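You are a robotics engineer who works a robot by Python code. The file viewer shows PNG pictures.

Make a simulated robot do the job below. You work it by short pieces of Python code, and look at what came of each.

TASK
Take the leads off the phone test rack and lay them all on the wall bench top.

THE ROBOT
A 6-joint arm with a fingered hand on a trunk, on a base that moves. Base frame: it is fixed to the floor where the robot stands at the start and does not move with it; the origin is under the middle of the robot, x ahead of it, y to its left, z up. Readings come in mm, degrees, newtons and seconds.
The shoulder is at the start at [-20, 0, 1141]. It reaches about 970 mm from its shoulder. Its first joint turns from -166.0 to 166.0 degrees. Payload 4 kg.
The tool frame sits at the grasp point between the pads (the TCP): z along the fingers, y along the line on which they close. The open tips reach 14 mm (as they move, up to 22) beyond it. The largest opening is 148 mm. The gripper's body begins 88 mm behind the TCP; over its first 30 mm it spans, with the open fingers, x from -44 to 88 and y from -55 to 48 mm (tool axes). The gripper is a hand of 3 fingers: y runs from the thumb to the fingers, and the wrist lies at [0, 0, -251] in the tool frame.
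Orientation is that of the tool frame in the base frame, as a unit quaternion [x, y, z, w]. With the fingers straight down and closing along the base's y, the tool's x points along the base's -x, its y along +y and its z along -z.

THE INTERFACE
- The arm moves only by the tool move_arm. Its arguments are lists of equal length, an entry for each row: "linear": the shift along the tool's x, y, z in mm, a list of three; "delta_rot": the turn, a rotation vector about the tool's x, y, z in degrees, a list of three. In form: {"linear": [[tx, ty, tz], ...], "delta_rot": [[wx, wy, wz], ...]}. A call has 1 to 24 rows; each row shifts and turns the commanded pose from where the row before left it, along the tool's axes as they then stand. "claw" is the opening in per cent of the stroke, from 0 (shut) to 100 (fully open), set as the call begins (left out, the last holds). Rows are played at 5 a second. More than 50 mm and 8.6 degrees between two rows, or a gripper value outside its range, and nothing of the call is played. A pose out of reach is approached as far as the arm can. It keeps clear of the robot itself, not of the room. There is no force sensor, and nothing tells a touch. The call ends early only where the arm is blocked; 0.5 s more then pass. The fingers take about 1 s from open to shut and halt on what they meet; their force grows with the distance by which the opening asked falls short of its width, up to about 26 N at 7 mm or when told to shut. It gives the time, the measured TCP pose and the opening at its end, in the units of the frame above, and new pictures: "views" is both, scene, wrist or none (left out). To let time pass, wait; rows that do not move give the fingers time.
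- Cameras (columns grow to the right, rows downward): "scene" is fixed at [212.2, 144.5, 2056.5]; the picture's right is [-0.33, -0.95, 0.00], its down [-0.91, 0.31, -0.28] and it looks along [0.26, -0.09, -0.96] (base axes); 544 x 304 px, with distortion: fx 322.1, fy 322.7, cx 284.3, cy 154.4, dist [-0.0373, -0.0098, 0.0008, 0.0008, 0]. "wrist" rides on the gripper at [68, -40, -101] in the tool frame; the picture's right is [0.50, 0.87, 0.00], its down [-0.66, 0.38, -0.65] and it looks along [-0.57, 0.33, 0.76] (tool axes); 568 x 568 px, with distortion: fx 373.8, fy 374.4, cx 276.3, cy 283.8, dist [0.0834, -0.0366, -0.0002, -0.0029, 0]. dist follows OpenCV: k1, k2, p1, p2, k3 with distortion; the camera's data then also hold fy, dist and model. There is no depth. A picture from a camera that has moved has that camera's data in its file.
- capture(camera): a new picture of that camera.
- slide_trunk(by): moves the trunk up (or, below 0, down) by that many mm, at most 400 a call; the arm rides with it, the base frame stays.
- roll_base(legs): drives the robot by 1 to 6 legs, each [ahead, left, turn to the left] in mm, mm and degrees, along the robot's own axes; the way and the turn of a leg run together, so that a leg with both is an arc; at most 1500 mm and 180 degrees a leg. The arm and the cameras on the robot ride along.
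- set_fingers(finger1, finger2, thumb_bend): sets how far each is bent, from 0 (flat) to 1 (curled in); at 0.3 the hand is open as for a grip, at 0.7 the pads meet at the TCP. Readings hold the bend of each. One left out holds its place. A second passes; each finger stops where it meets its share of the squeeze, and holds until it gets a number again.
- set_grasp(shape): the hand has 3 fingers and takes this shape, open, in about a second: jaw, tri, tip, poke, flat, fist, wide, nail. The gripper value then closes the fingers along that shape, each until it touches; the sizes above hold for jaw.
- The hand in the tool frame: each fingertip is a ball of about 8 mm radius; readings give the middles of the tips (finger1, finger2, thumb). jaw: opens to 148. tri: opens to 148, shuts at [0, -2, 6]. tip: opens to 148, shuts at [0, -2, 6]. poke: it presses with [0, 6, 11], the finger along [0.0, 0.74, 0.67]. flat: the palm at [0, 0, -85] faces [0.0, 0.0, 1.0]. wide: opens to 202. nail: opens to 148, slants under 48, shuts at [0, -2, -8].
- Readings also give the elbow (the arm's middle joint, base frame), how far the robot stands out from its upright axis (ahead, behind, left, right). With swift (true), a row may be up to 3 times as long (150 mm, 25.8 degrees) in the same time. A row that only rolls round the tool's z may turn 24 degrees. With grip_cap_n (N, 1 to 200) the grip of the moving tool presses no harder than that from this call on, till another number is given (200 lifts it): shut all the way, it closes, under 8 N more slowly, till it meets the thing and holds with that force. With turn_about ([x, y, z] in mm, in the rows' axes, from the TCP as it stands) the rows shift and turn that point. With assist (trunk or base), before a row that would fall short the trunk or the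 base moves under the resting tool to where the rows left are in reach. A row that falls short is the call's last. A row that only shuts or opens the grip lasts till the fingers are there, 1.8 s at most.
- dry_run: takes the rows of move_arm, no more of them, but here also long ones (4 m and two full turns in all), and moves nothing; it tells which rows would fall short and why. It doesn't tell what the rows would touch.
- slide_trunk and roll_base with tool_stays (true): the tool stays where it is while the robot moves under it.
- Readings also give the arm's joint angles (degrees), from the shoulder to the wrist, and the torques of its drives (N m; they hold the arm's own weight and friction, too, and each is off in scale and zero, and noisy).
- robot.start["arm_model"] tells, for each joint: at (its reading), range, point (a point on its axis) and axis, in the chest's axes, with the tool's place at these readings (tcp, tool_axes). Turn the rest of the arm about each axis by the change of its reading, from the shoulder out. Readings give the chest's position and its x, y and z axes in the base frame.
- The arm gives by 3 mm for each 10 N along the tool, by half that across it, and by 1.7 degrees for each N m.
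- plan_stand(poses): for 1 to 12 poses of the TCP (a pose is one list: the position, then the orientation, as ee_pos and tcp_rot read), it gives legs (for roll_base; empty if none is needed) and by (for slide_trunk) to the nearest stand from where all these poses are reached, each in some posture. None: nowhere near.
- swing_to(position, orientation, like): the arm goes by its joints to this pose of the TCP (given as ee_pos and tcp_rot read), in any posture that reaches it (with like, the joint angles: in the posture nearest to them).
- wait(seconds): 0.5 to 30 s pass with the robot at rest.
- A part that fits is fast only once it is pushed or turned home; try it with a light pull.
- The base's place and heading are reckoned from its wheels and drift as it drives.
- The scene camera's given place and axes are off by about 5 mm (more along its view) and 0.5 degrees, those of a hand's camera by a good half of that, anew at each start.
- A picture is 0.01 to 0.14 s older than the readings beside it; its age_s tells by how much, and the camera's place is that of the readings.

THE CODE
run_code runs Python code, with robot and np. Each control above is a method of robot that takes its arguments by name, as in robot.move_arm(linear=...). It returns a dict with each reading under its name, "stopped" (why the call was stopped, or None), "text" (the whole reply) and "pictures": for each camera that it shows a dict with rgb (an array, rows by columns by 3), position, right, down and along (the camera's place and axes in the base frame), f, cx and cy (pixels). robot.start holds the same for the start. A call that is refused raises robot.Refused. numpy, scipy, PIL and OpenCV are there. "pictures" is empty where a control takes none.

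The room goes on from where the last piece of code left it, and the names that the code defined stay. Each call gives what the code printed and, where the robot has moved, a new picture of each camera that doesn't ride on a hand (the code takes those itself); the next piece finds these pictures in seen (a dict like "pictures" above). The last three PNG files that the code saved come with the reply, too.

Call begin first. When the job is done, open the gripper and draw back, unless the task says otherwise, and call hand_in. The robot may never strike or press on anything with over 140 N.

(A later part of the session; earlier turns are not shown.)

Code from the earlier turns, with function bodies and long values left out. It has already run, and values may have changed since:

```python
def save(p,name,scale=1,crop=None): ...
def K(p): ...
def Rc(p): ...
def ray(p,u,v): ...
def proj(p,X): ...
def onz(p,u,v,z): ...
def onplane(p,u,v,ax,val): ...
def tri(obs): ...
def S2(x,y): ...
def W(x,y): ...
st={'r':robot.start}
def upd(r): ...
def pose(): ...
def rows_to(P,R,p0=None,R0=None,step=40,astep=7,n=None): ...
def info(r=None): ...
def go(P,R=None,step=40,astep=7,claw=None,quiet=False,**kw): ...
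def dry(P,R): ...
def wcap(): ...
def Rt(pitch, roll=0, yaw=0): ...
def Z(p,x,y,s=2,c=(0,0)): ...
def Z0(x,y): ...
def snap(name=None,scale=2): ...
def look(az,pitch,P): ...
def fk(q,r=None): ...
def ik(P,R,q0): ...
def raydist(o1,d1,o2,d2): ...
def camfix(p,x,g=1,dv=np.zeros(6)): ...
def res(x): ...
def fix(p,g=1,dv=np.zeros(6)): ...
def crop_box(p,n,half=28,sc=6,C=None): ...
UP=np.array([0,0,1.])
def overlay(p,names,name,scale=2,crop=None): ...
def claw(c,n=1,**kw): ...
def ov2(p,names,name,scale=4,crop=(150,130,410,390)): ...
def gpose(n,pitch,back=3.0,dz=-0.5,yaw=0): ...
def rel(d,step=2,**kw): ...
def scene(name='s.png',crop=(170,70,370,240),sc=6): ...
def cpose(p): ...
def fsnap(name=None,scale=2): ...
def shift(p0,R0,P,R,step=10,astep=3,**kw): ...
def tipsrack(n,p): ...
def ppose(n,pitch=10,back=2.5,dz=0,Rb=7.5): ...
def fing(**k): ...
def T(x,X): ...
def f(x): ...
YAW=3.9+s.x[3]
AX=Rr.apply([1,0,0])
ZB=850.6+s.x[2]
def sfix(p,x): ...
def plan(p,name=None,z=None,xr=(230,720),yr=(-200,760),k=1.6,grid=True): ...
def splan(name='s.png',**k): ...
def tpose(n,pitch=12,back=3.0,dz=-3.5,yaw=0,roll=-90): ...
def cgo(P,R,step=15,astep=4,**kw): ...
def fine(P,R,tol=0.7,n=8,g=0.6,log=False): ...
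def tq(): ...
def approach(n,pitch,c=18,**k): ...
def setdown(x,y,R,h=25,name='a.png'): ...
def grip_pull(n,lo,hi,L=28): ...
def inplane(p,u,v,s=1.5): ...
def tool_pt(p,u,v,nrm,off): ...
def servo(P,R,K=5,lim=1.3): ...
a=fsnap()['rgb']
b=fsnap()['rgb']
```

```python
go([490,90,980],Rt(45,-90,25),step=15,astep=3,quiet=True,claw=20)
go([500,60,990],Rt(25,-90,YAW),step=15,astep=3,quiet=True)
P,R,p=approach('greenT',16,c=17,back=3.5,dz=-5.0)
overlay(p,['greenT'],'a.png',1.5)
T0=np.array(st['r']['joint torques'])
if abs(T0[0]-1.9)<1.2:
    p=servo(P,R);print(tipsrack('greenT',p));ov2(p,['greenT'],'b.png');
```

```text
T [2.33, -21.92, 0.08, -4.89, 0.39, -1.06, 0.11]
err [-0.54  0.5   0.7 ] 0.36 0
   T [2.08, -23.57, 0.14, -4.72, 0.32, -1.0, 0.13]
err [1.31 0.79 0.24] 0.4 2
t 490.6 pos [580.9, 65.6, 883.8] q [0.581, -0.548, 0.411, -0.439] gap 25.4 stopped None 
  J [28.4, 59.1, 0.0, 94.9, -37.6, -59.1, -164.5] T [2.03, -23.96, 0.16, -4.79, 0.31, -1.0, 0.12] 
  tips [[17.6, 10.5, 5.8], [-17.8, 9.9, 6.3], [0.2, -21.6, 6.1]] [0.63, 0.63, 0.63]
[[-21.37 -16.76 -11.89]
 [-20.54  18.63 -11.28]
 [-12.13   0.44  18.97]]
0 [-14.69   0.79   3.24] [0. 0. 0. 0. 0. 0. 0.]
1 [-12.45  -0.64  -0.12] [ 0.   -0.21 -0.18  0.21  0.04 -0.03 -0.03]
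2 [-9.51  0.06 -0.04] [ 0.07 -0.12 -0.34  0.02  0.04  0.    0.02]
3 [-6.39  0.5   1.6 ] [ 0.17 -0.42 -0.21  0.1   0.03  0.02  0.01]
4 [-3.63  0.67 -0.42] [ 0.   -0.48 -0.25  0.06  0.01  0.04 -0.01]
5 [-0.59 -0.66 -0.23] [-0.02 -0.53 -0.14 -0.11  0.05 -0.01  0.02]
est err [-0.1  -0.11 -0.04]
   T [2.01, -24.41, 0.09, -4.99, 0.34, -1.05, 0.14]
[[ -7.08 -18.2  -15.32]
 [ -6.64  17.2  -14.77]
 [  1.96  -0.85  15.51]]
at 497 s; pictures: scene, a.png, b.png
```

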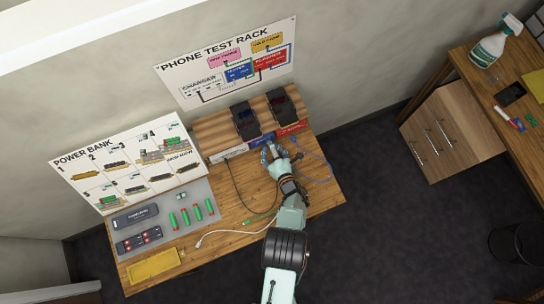

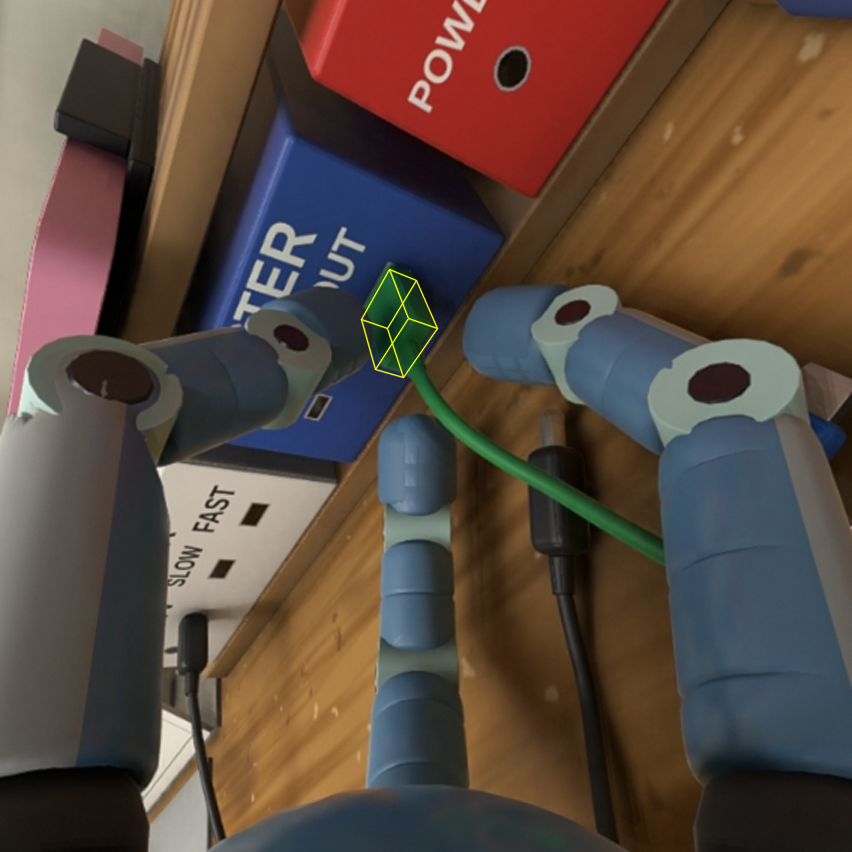

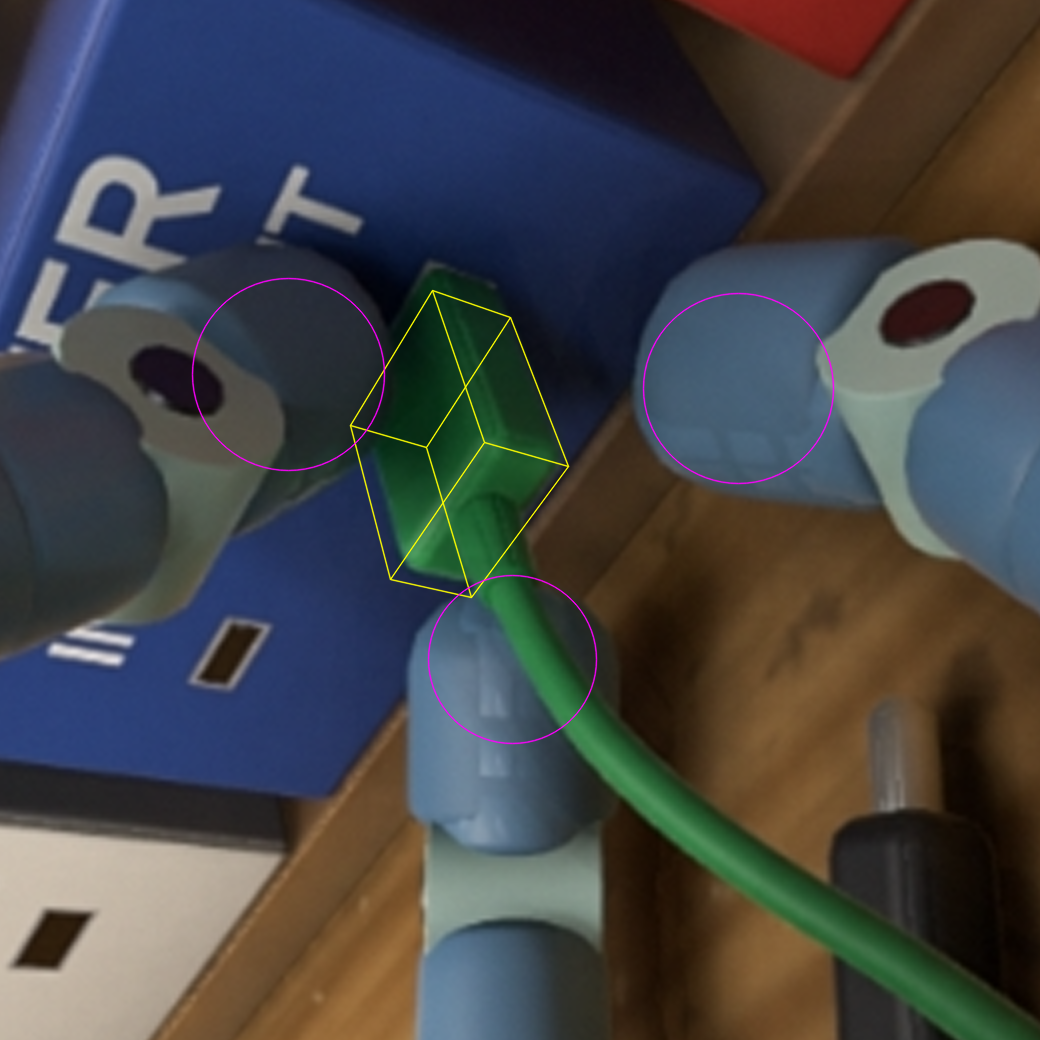

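```python
grip_pull('greenT',6,11,L=30)
```

```text
t 500.1 pos [595.7, 66.0, 881.3] q [0.583, -0.544, 0.41, -0.443] gap 9.8 stopped None 
  J [27.8, 60.6, 0.0, 91.3, -38.3, -57.6, -163.1] T [2.7, -22.42, 0.01, -3.6, 0.19, -0.35, 0.11] 
  tips [[6.3, 2.0, 5.0], [-3.5, 2.5, 5.2], [-0.5, -17.0, 5.1]] [0.71, 0.71, 0.65]
[[-5.1  -6.59 -5.48]
 [-5.11  3.21 -5.98]
 [ 0.16  0.19 12.79]]
t 503.3 pos [567.3, 64.6, 880.6] q [0.583, -0.545, 0.409, -0.442] gap 8.9 stopped None 
  J [29.5, 59.0, 0.0, 96.9, -38.6, -61.0, -165.3] T [1.97, -23.29, 0.04, -4.36, 0.31, -1.06, 0.11] 
  tips [[6.3, 2.0, 5.0], [-3.5, 2.5, 5.2], [0.5, -17.1, 6.3]] [0.71, 0.71, 0.65]
[[-35.81  -5.24  -7.09]
 [-35.82   4.57  -7.61]
 [-29.33   0.57  10.92]]
at 503 s; pictures: scene, a.png
```

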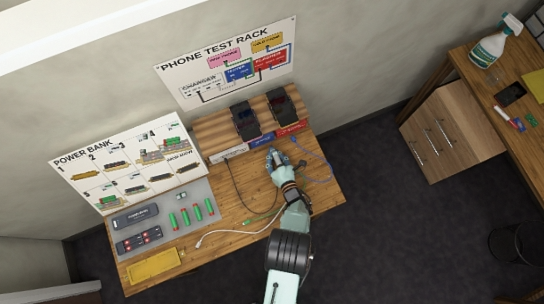

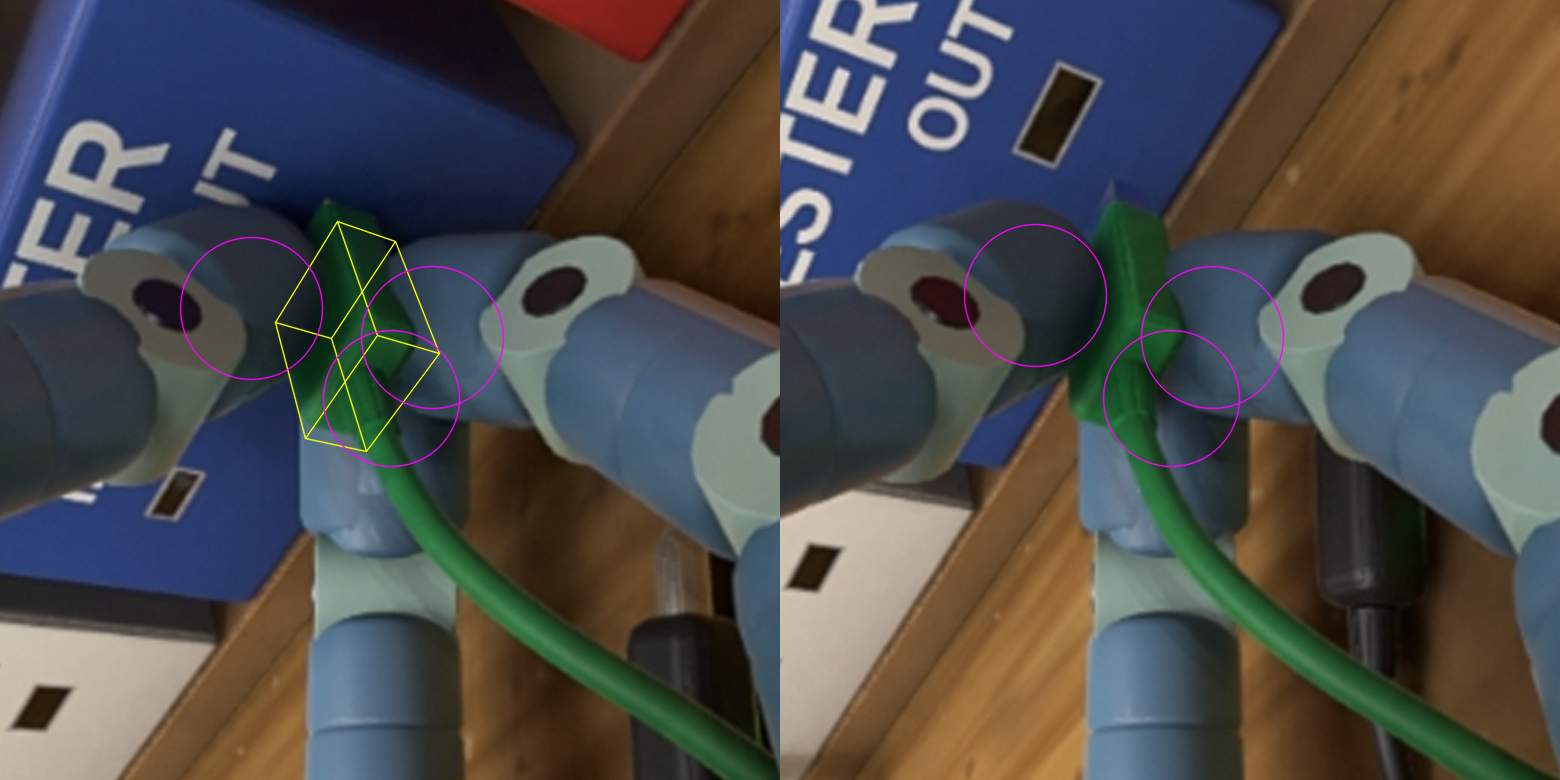

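```python
cgo([560,48,900],Rt(30,-90,YAW+4),step=6,astep=3)
cgo([562,42,ZB+31],Rt(34,-90,YAW+4),step=4,astep=3);tq()
claw(12,3);claw(22,4)
p=fsnap('a.png',1.5)
rel(45*UP-10*AX,6)
cgo([500,170,1000],Rt(25,-88,YAW+8),step=20)
splan(xr=(230,680),yr=(-200,520),k=2);
```

```text
T [1.79, -24.02, 0.12, -5.39, 0.46, -0.74, 0.07]
at 516 s; pictures: scene, a.png, s.png
```

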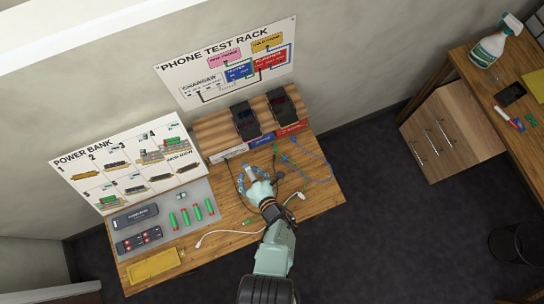

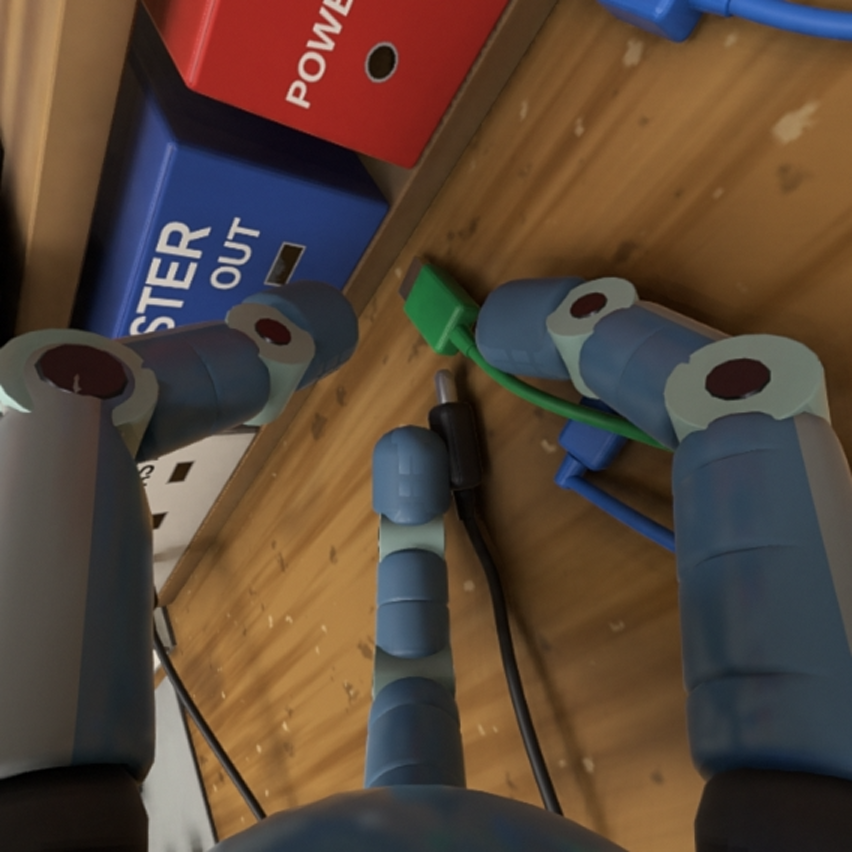

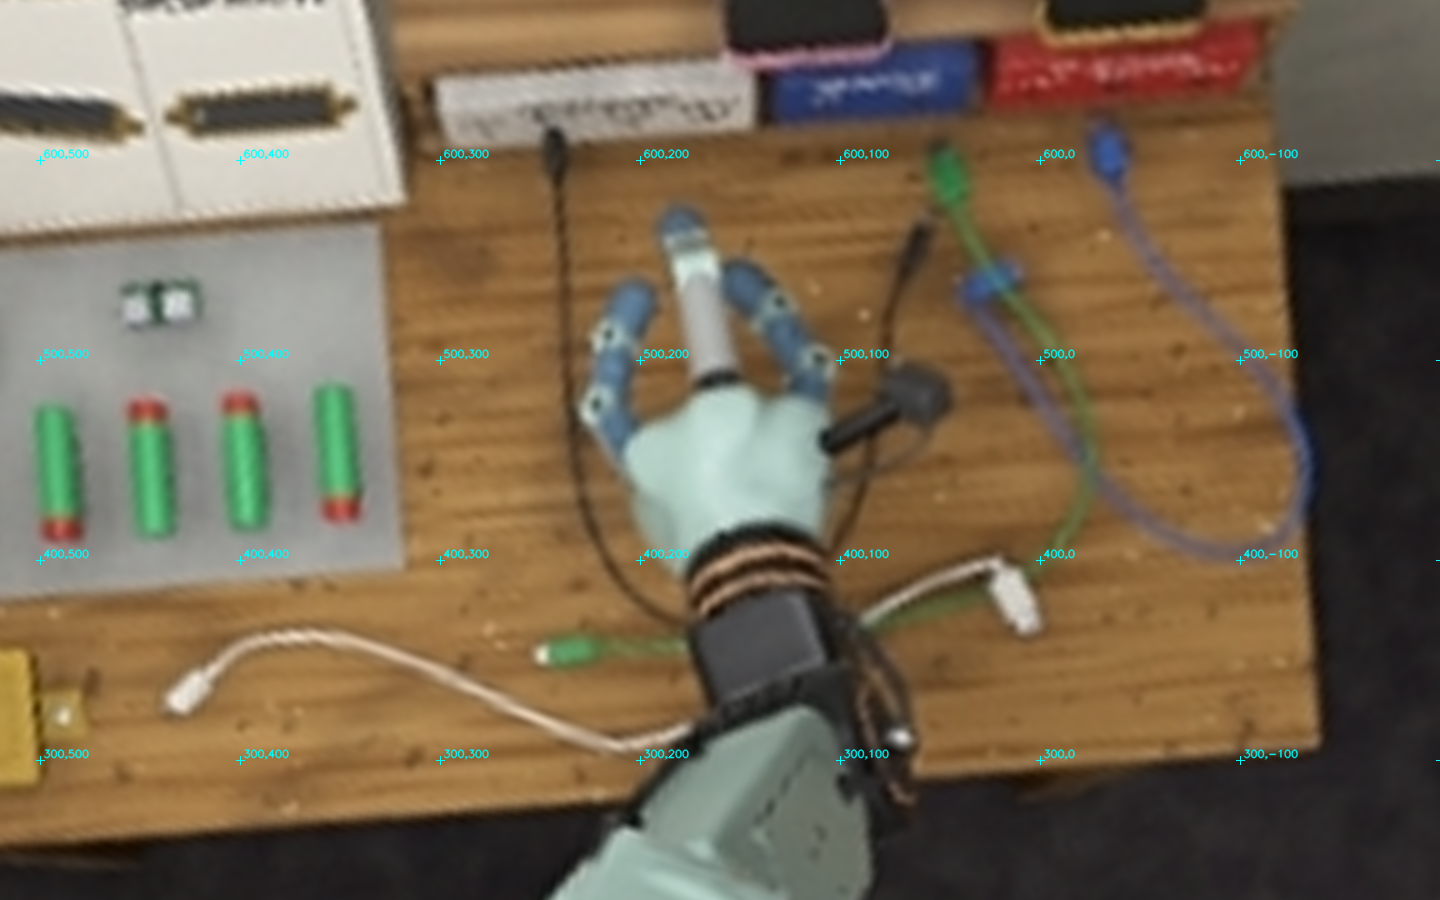

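```python
P,R=tpose('blackC',15,back=3.0,dz=-1.5,roll=-80)
for d in (0*AX,-55*AX+65*UP,-30*AX): print(ik(P+d,R,st['r']['joint angles'])[0].round())
P,R,p=approach('blackC',15,c=16,back=3.0,dz=-1.5,roll=-80)
overlay(p,['blackC'],'a.png',1.5)
T0=np.array(st['r']['joint torques'])
if abs(T0[0]-1.4)<1.2:
    p=servo(P,R);print(tipsrack('blackC',p));ov2(p,['blackC'],'b.png');
```

```text
[  10.   56.    0.  107.  -15.  -65. -166.]
[  12.   44.   -0.  122.  -16.  -68. -166.]
[  10.   55.   -0.  112.  -15.  -69. -167.]
   T [0.95, -20.12, -0.04, -3.8, 0.2, -1.12, 0.09]
err [-0.11 -0.71 -0.53] 0.23 1
   T [1.25, -21.46, -0.21, -3.8, 0.15, -1.08, 0.14]
err [-1.06 -0.27 -0.48] 0.16 1
t 524.4 pos [568.4, 241.3, 887.1] q [-0.53, 0.591, -0.375, 0.48] gap 24.2 stopped None 
  J [9.7, 54.7, 0.0, 110.1, -14.7, -66.7, -166.6] T [1.34, -21.97, 0.2, -3.44, 0.13, -1.07, 0.12] 
  tips [[17.4, 10.3, 5.9], [-17.0, 8.2, 5.6], [0.6, -20.5, 5.5]] [0.64, 0.64, 0.63]
[[-23.55 -15.61 -11.68]
 [-21.82  17.9   -3.84]
 [-15.3   -4.4   20.53]]
0 [-17.06  -0.27   2.52] [0. 0. 0. 0. 0. 0. 0.]
1 [-13.25   0.45  -0.15] [-0.02 -0.44  0.09 -0.13  0.01  0.06 -0.03]
2 [-10.65   1.1    0.91] [-0.06 -0.15  0.45 -0.15  0.02  0.   -0.01]
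3 [-5.44  1.54 -0.74] [-0.2  -0.16  0.19 -0.19  0.02  0.   -0.02]
4 [-0.97 -0.36  0.39] [ 0.12 -0.33  0.07 -0.25  0.    0.01  0.  ]
5 [ 0.2   1.44 -0.33] [-0.01 -0.35  0.16 -0.25  0.    0.04 -0.05]
est err [ 0.03  0.24 -0.06]
   T [1.19, -22.56, -0.05, -3.75, 0.12, -1.04, 0.1]
[[ -6.3  -13.9  -14.53]
 [ -4.57  19.61  -6.67]
 [  1.95  -2.7   17.68]]
at 531 s; pictures: scene, a.png, b.png
```

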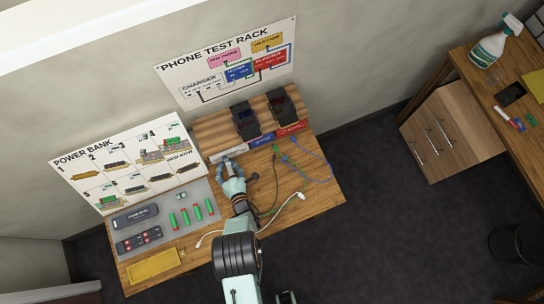

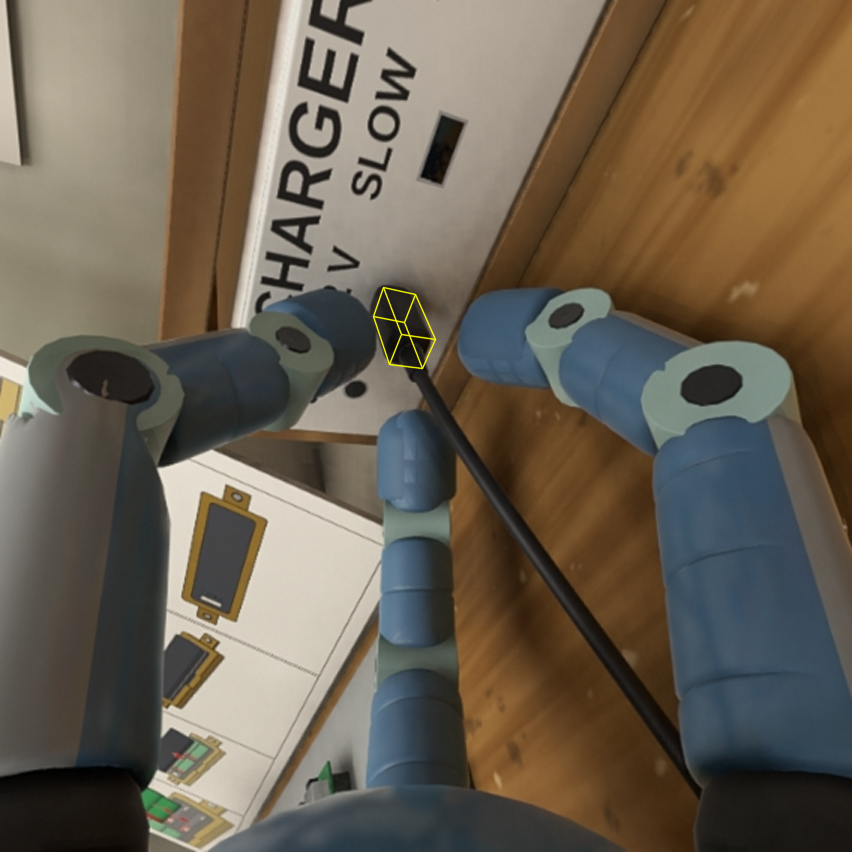

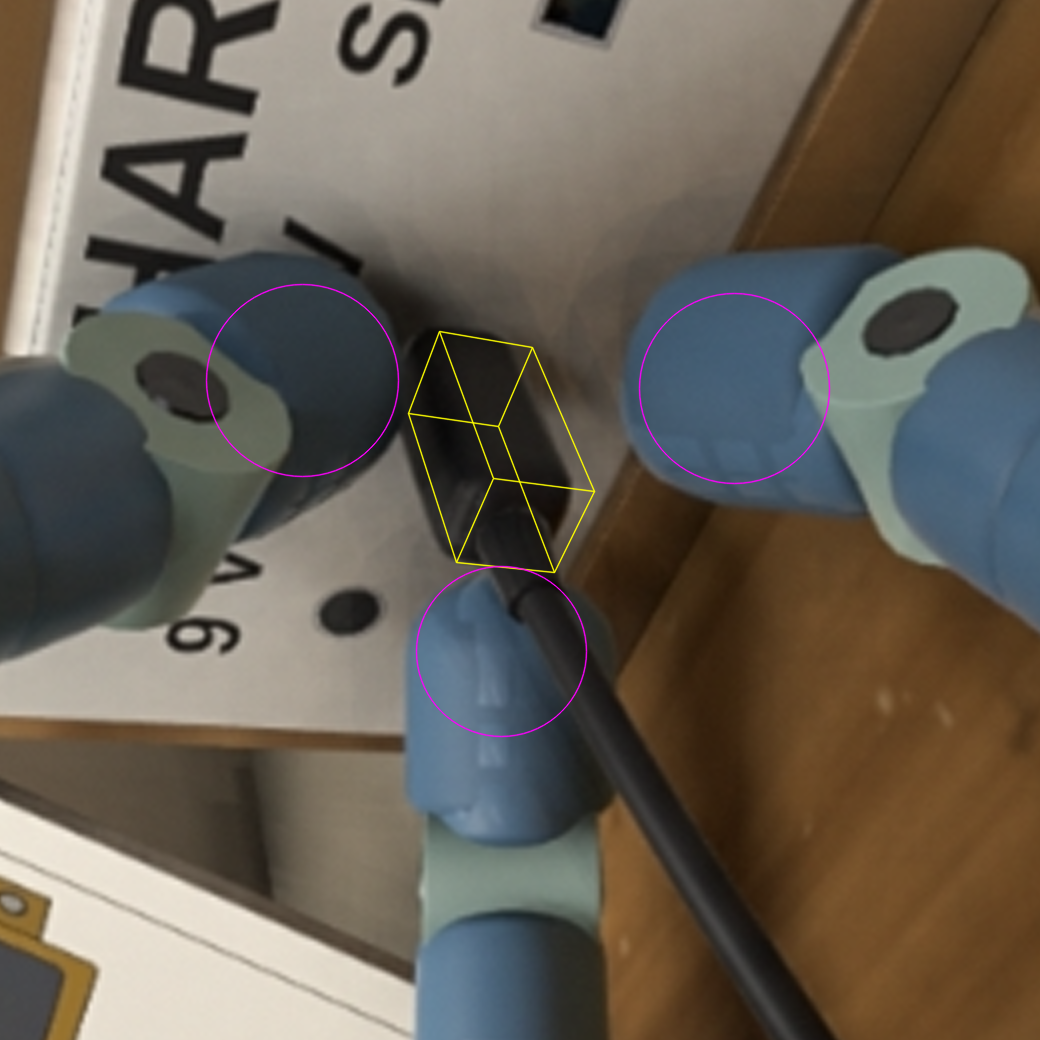

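```python
upd(robot.move_arm(linear=[[0,0,0]]*2,delta_rot=[[0,0,-2]]*2))
claw(3,6,grip_cap_n=14)
p=fsnap();info();print(tipsrack('blackC',p));ov2(p,['blackC'],'a.png');
```

```text
t 534.2 pos [584.8, 242.6, 885.0] q [-0.546, 0.572, -0.396, 0.468] gap 13.4 stopped None 
  J [8.8, 56.0, 0.0, 106.7, -13.4, -65.3, -170.3] T [1.77, -19.34, -0.01, -1.18, 0.14, 0.2, 0.13] 
  tips [[9.7, 8.2, 3.7], [-5.8, 4.2, 2.8], [-0.3, -13.8, 4.9]] [0.69, 0.71, 0.66]
[[-7.01 -7.9  -8.64]
 [-6.38  7.08 -2.95]
 [-0.11 -0.36 13.29]]
at 534 s; pictures: scene, a.png
```

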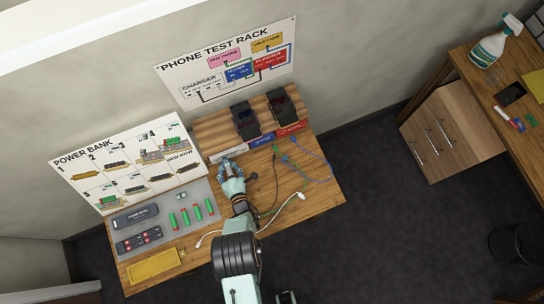

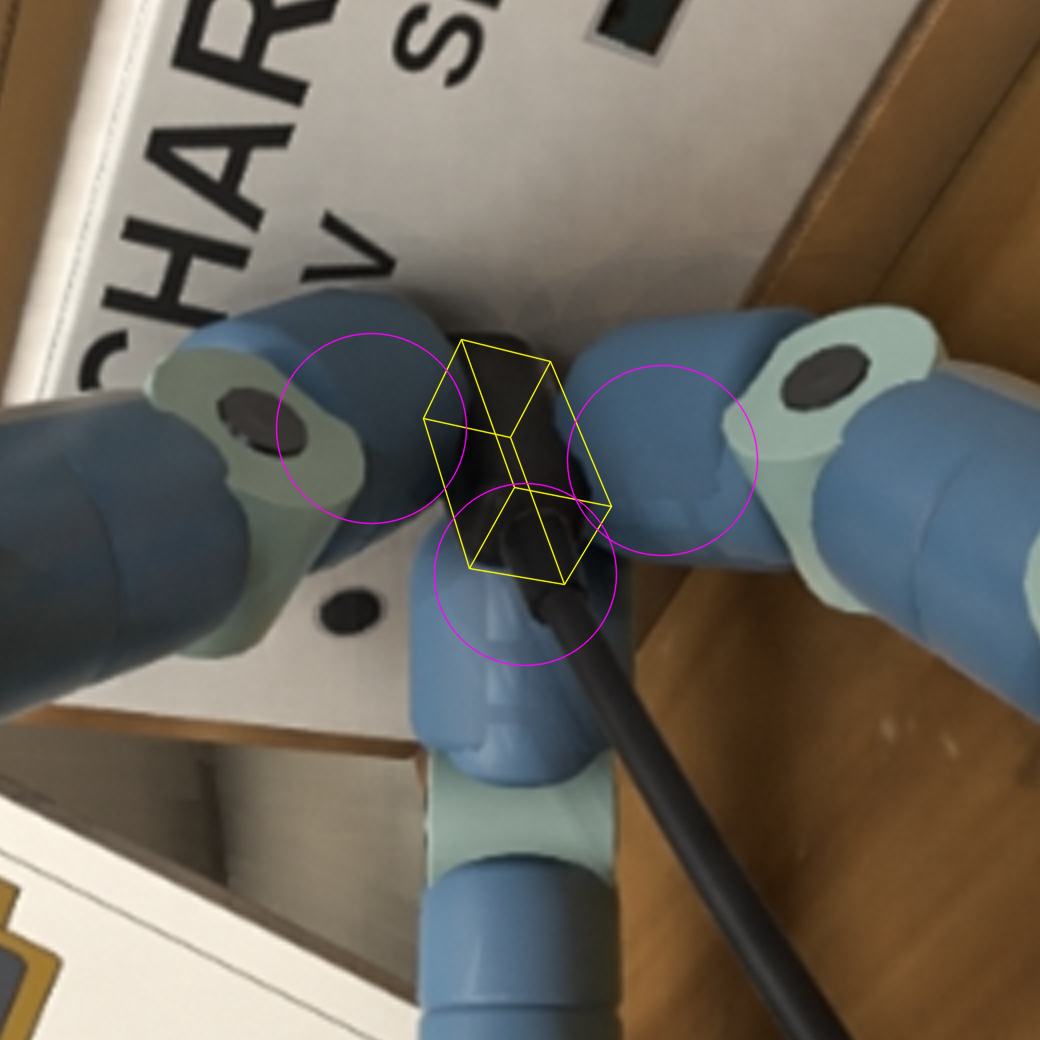

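```python
rel(-26*AX+1*UP,2.6)
p=fsnap('b.png',1.5);info();print(tipsrack('blackC',p));ov2(p,[],'a.png',3);
```

```text
t 537.3 pos [559.4, 240.2, 885.8] q [-0.546, 0.573, -0.395, 0.466] gap 13.0 stopped None 
  J [9.7, 54.9, 0.0, 111.6, -14.0, -68.8, -171.0] T [1.09, -21.82, 0.0, -3.35, 0.12, -1.1, 0.09] 
  tips [[9.4, 7.2, 5.1], [-6.3, 4.8, 2.7], [-0.7, -12.0, 4.0]] [0.68, 0.71, 0.67]
[[-31.61 -10.45  -7.14]
 [-32.79   4.92  -2.61]
 [-27.49  -2.47  12.65]]
at 537 s; pictures: scene, b.png, a.png
```

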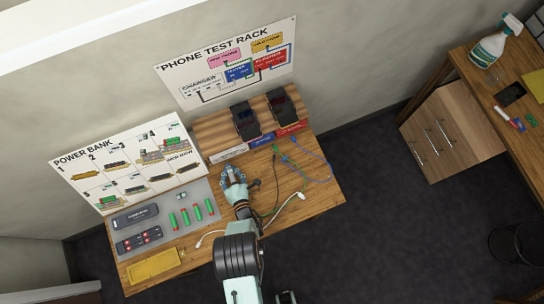

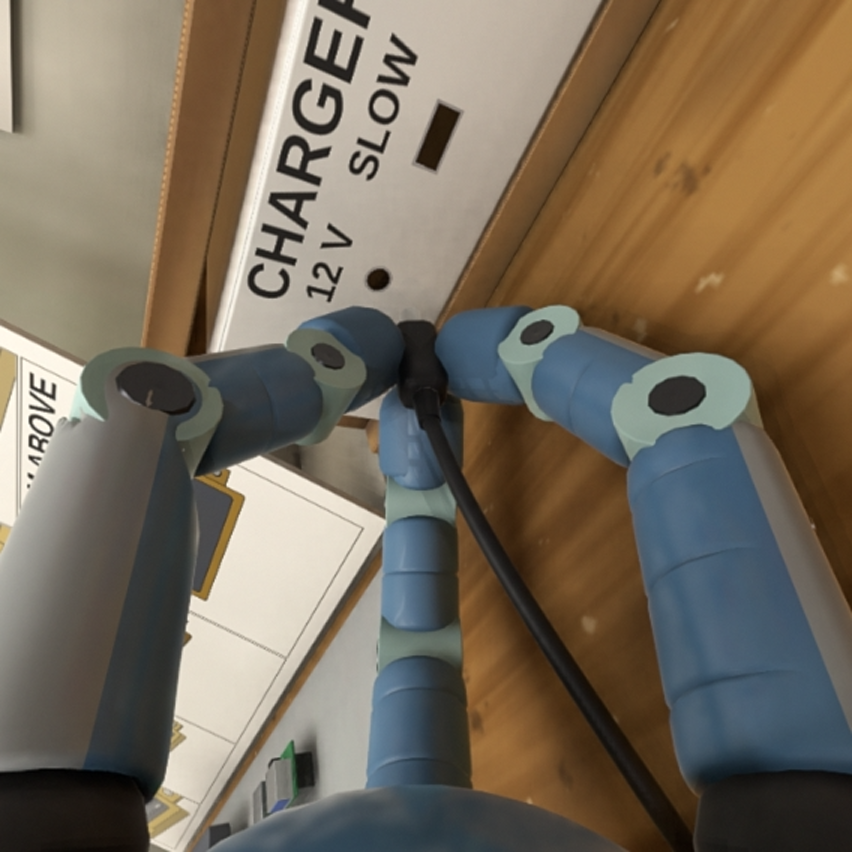

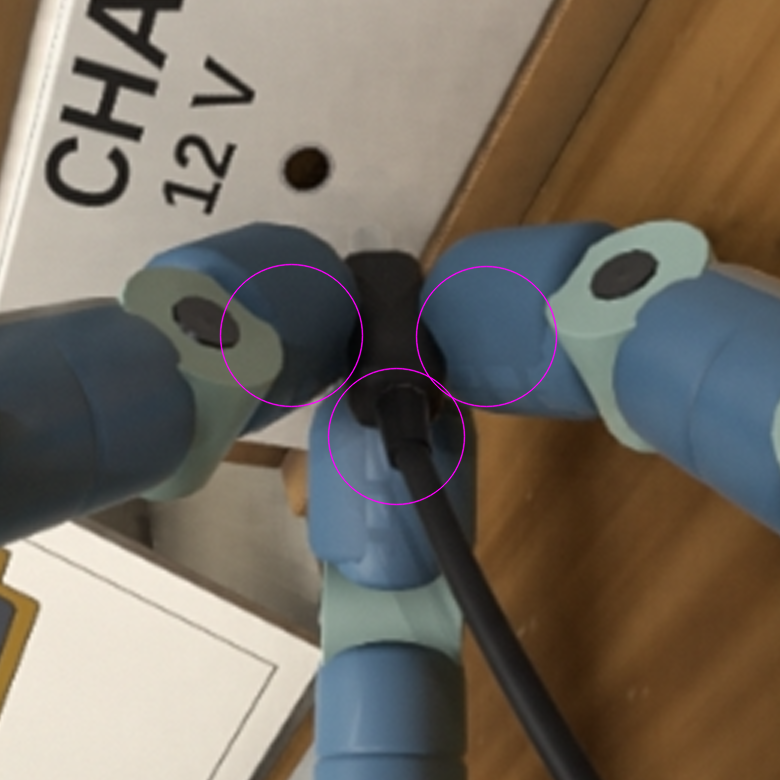

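```python
print(ik(np.array([545,258,ZB+25]),Rt(33,-88,18),st['r']['joint angles'])[0].round())
cgo([548,252,890],Rt(28,-86,14),step=5,astep=3)
cgo([545,258,ZB+25],Rt(33,-88,18),step=4,astep=3);tq()
claw(12,3,grip_cap_n=18);claw(24,4)
p=fsnap('a.png',1.5)
rel(45*UP-10*AX,6)
go([470,200,1050],Rt(30,-90,18),step=20,quiet=True)
go([400,-50,1200],Rt(45,-90,10),step=25,claw=100)
splan(xr=(230,680),yr=(-200,520),k=2);p=fsnap('b.png',2)
```

```text
[  13.   48.    0.  109.  -40.  -44. -164.]
   T [1.05, -21.67, 0.0, -4.63, 0.31, -0.99, 0.11]
t 551.8 pos [399.1, -53.0, 1199.4] q [0.706, -0.595, 0.246, -0.293] gap 147.1 stopped None 
  J [52.2, 17.3, 0.0, 91.4, -124.3, -56.1, -89.1] T [1.51, -17.46, 0.08, -7.56, 0.75, 0.08, 0.1] 
  tips [[70.7, 41.0, 6.6], [-71.5, 41.5, 5.6], [0.4, -81.6, 5.6]] [0.3, 0.3, 0.3]
at 552 s; pictures: scene, a.png, s.png, b.png
```

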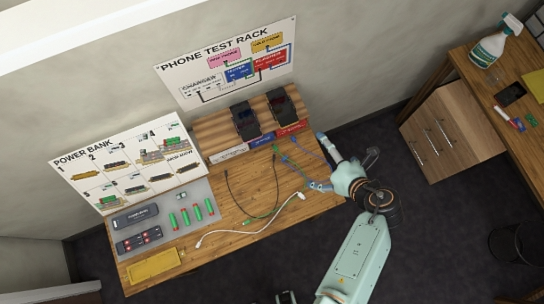

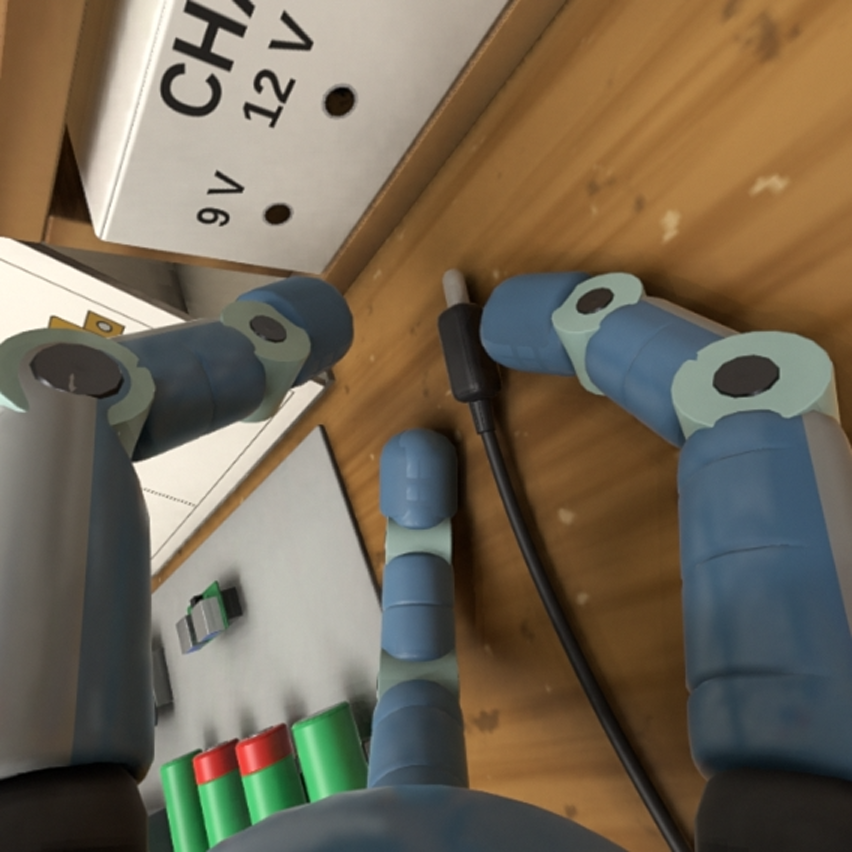

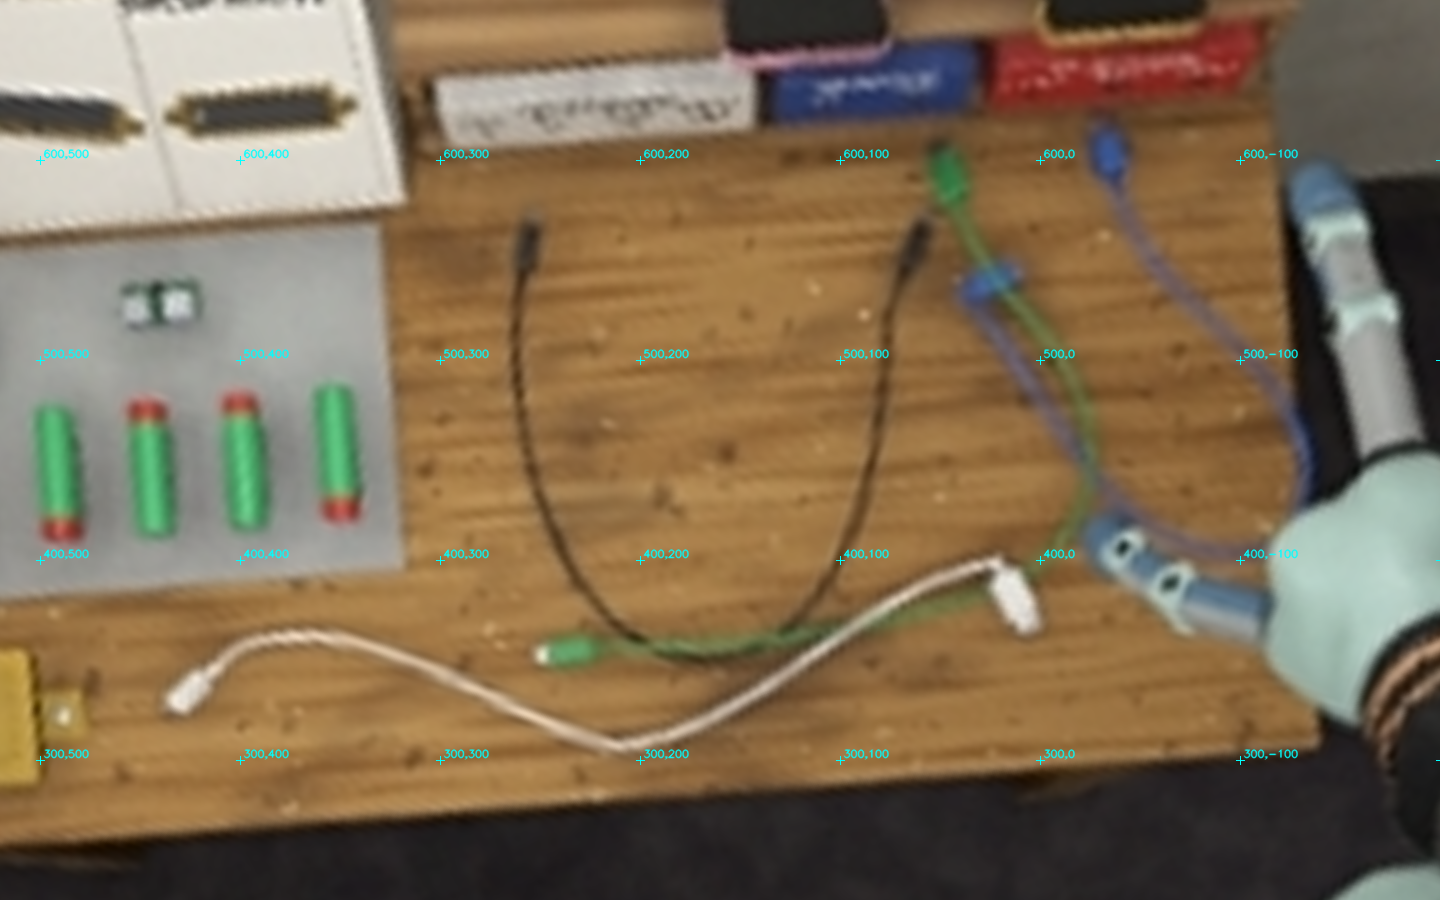

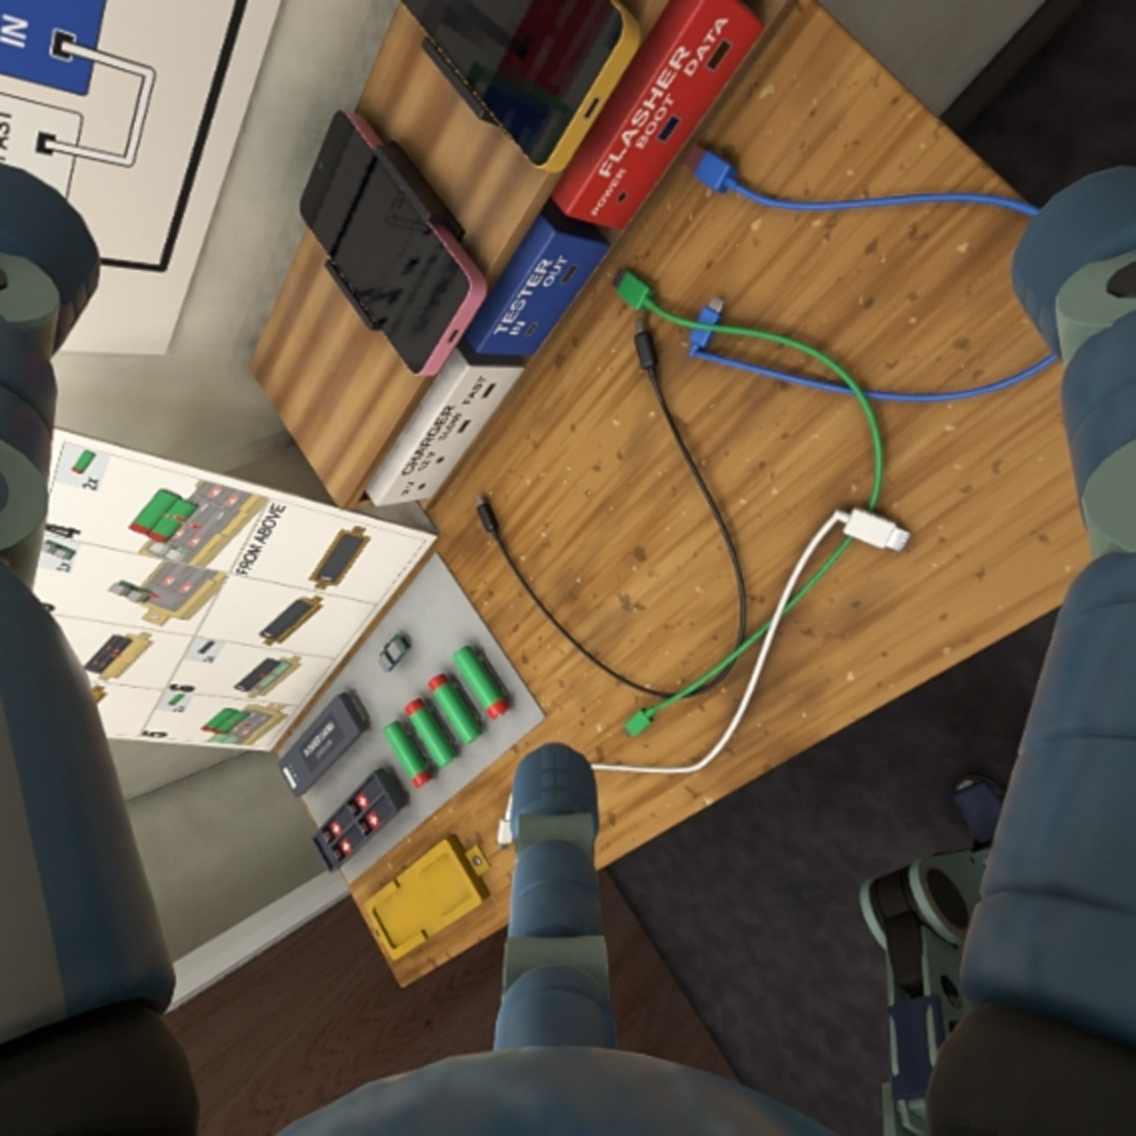

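```python
go([400,100,1220],Rt(45,-90,20),step=25,quiet=True)
r=upd(robot.roll_base(legs=[[20,-250,0]]));print(r['stopped'],r['robot x, y, heading'])
P=np.array([420,-80,1180.]);R=Rt(88,30,0)
q,c=ik(P,R,[15,10,0,100,0,70,-75]);print(q.round(),c)
r=upd(robot.swing_to(position=P.tolist(),orientation=R.as_quat().tolist(),like=q.tolist()));info()
go([400,-110,1030],Rt(90,30),quiet=True);qa=fsnap('a.png')
go([380,40,1030],Rt(90,30),quiet=True);qb=fsnap('b.png')
go([460,-20,1030],Rt(90,-60),quiet=True);qc=fsnap('c.png');info()
```

```text
None [-62.4, 44.9, -0.2]
[ 15.  14.  -0.  84.   2.  74. -76.] 1.1386468236765473e-24
t 561.0 pos [420.1, -79.8, 1179.3] q [0.261, 0.965, 0.005, 0.018] gap 147.1 stopped None 
  J [15.2, 13.7, 0.0, 84.3, 2.5, 73.6, -75.7] T [1.62, -16.32, 0.04, -7.96, 0.12, 0.04, 0.1] 
  tips [[70.7, 41.0, 6.6], [-71.5, 41.5, 5.6], [0.4, -81.6, 5.6]] [0.3, 0.3, 0.3]
t 568.0 pos [461.5, -18.6, 1028.3] q [-0.5, 0.866, -0.001, 0.002] gap 147.1 stopped None 
  J [6.9, 26.4, 0.0, 89.9, 1.1, 56.8, -157.5] T [0.96, -20.26, 0.18, -7.05, 0.07, -0.01, 0.18] 
  tips [[70.7, 41.0, 6.6], [-71.5, 41.5, 5.6], [0.4, -81.6, 5.6]] [0.3, 0.3, 0.3]
at 568 s; pictures: scene, a.png, b.png, c.png
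```

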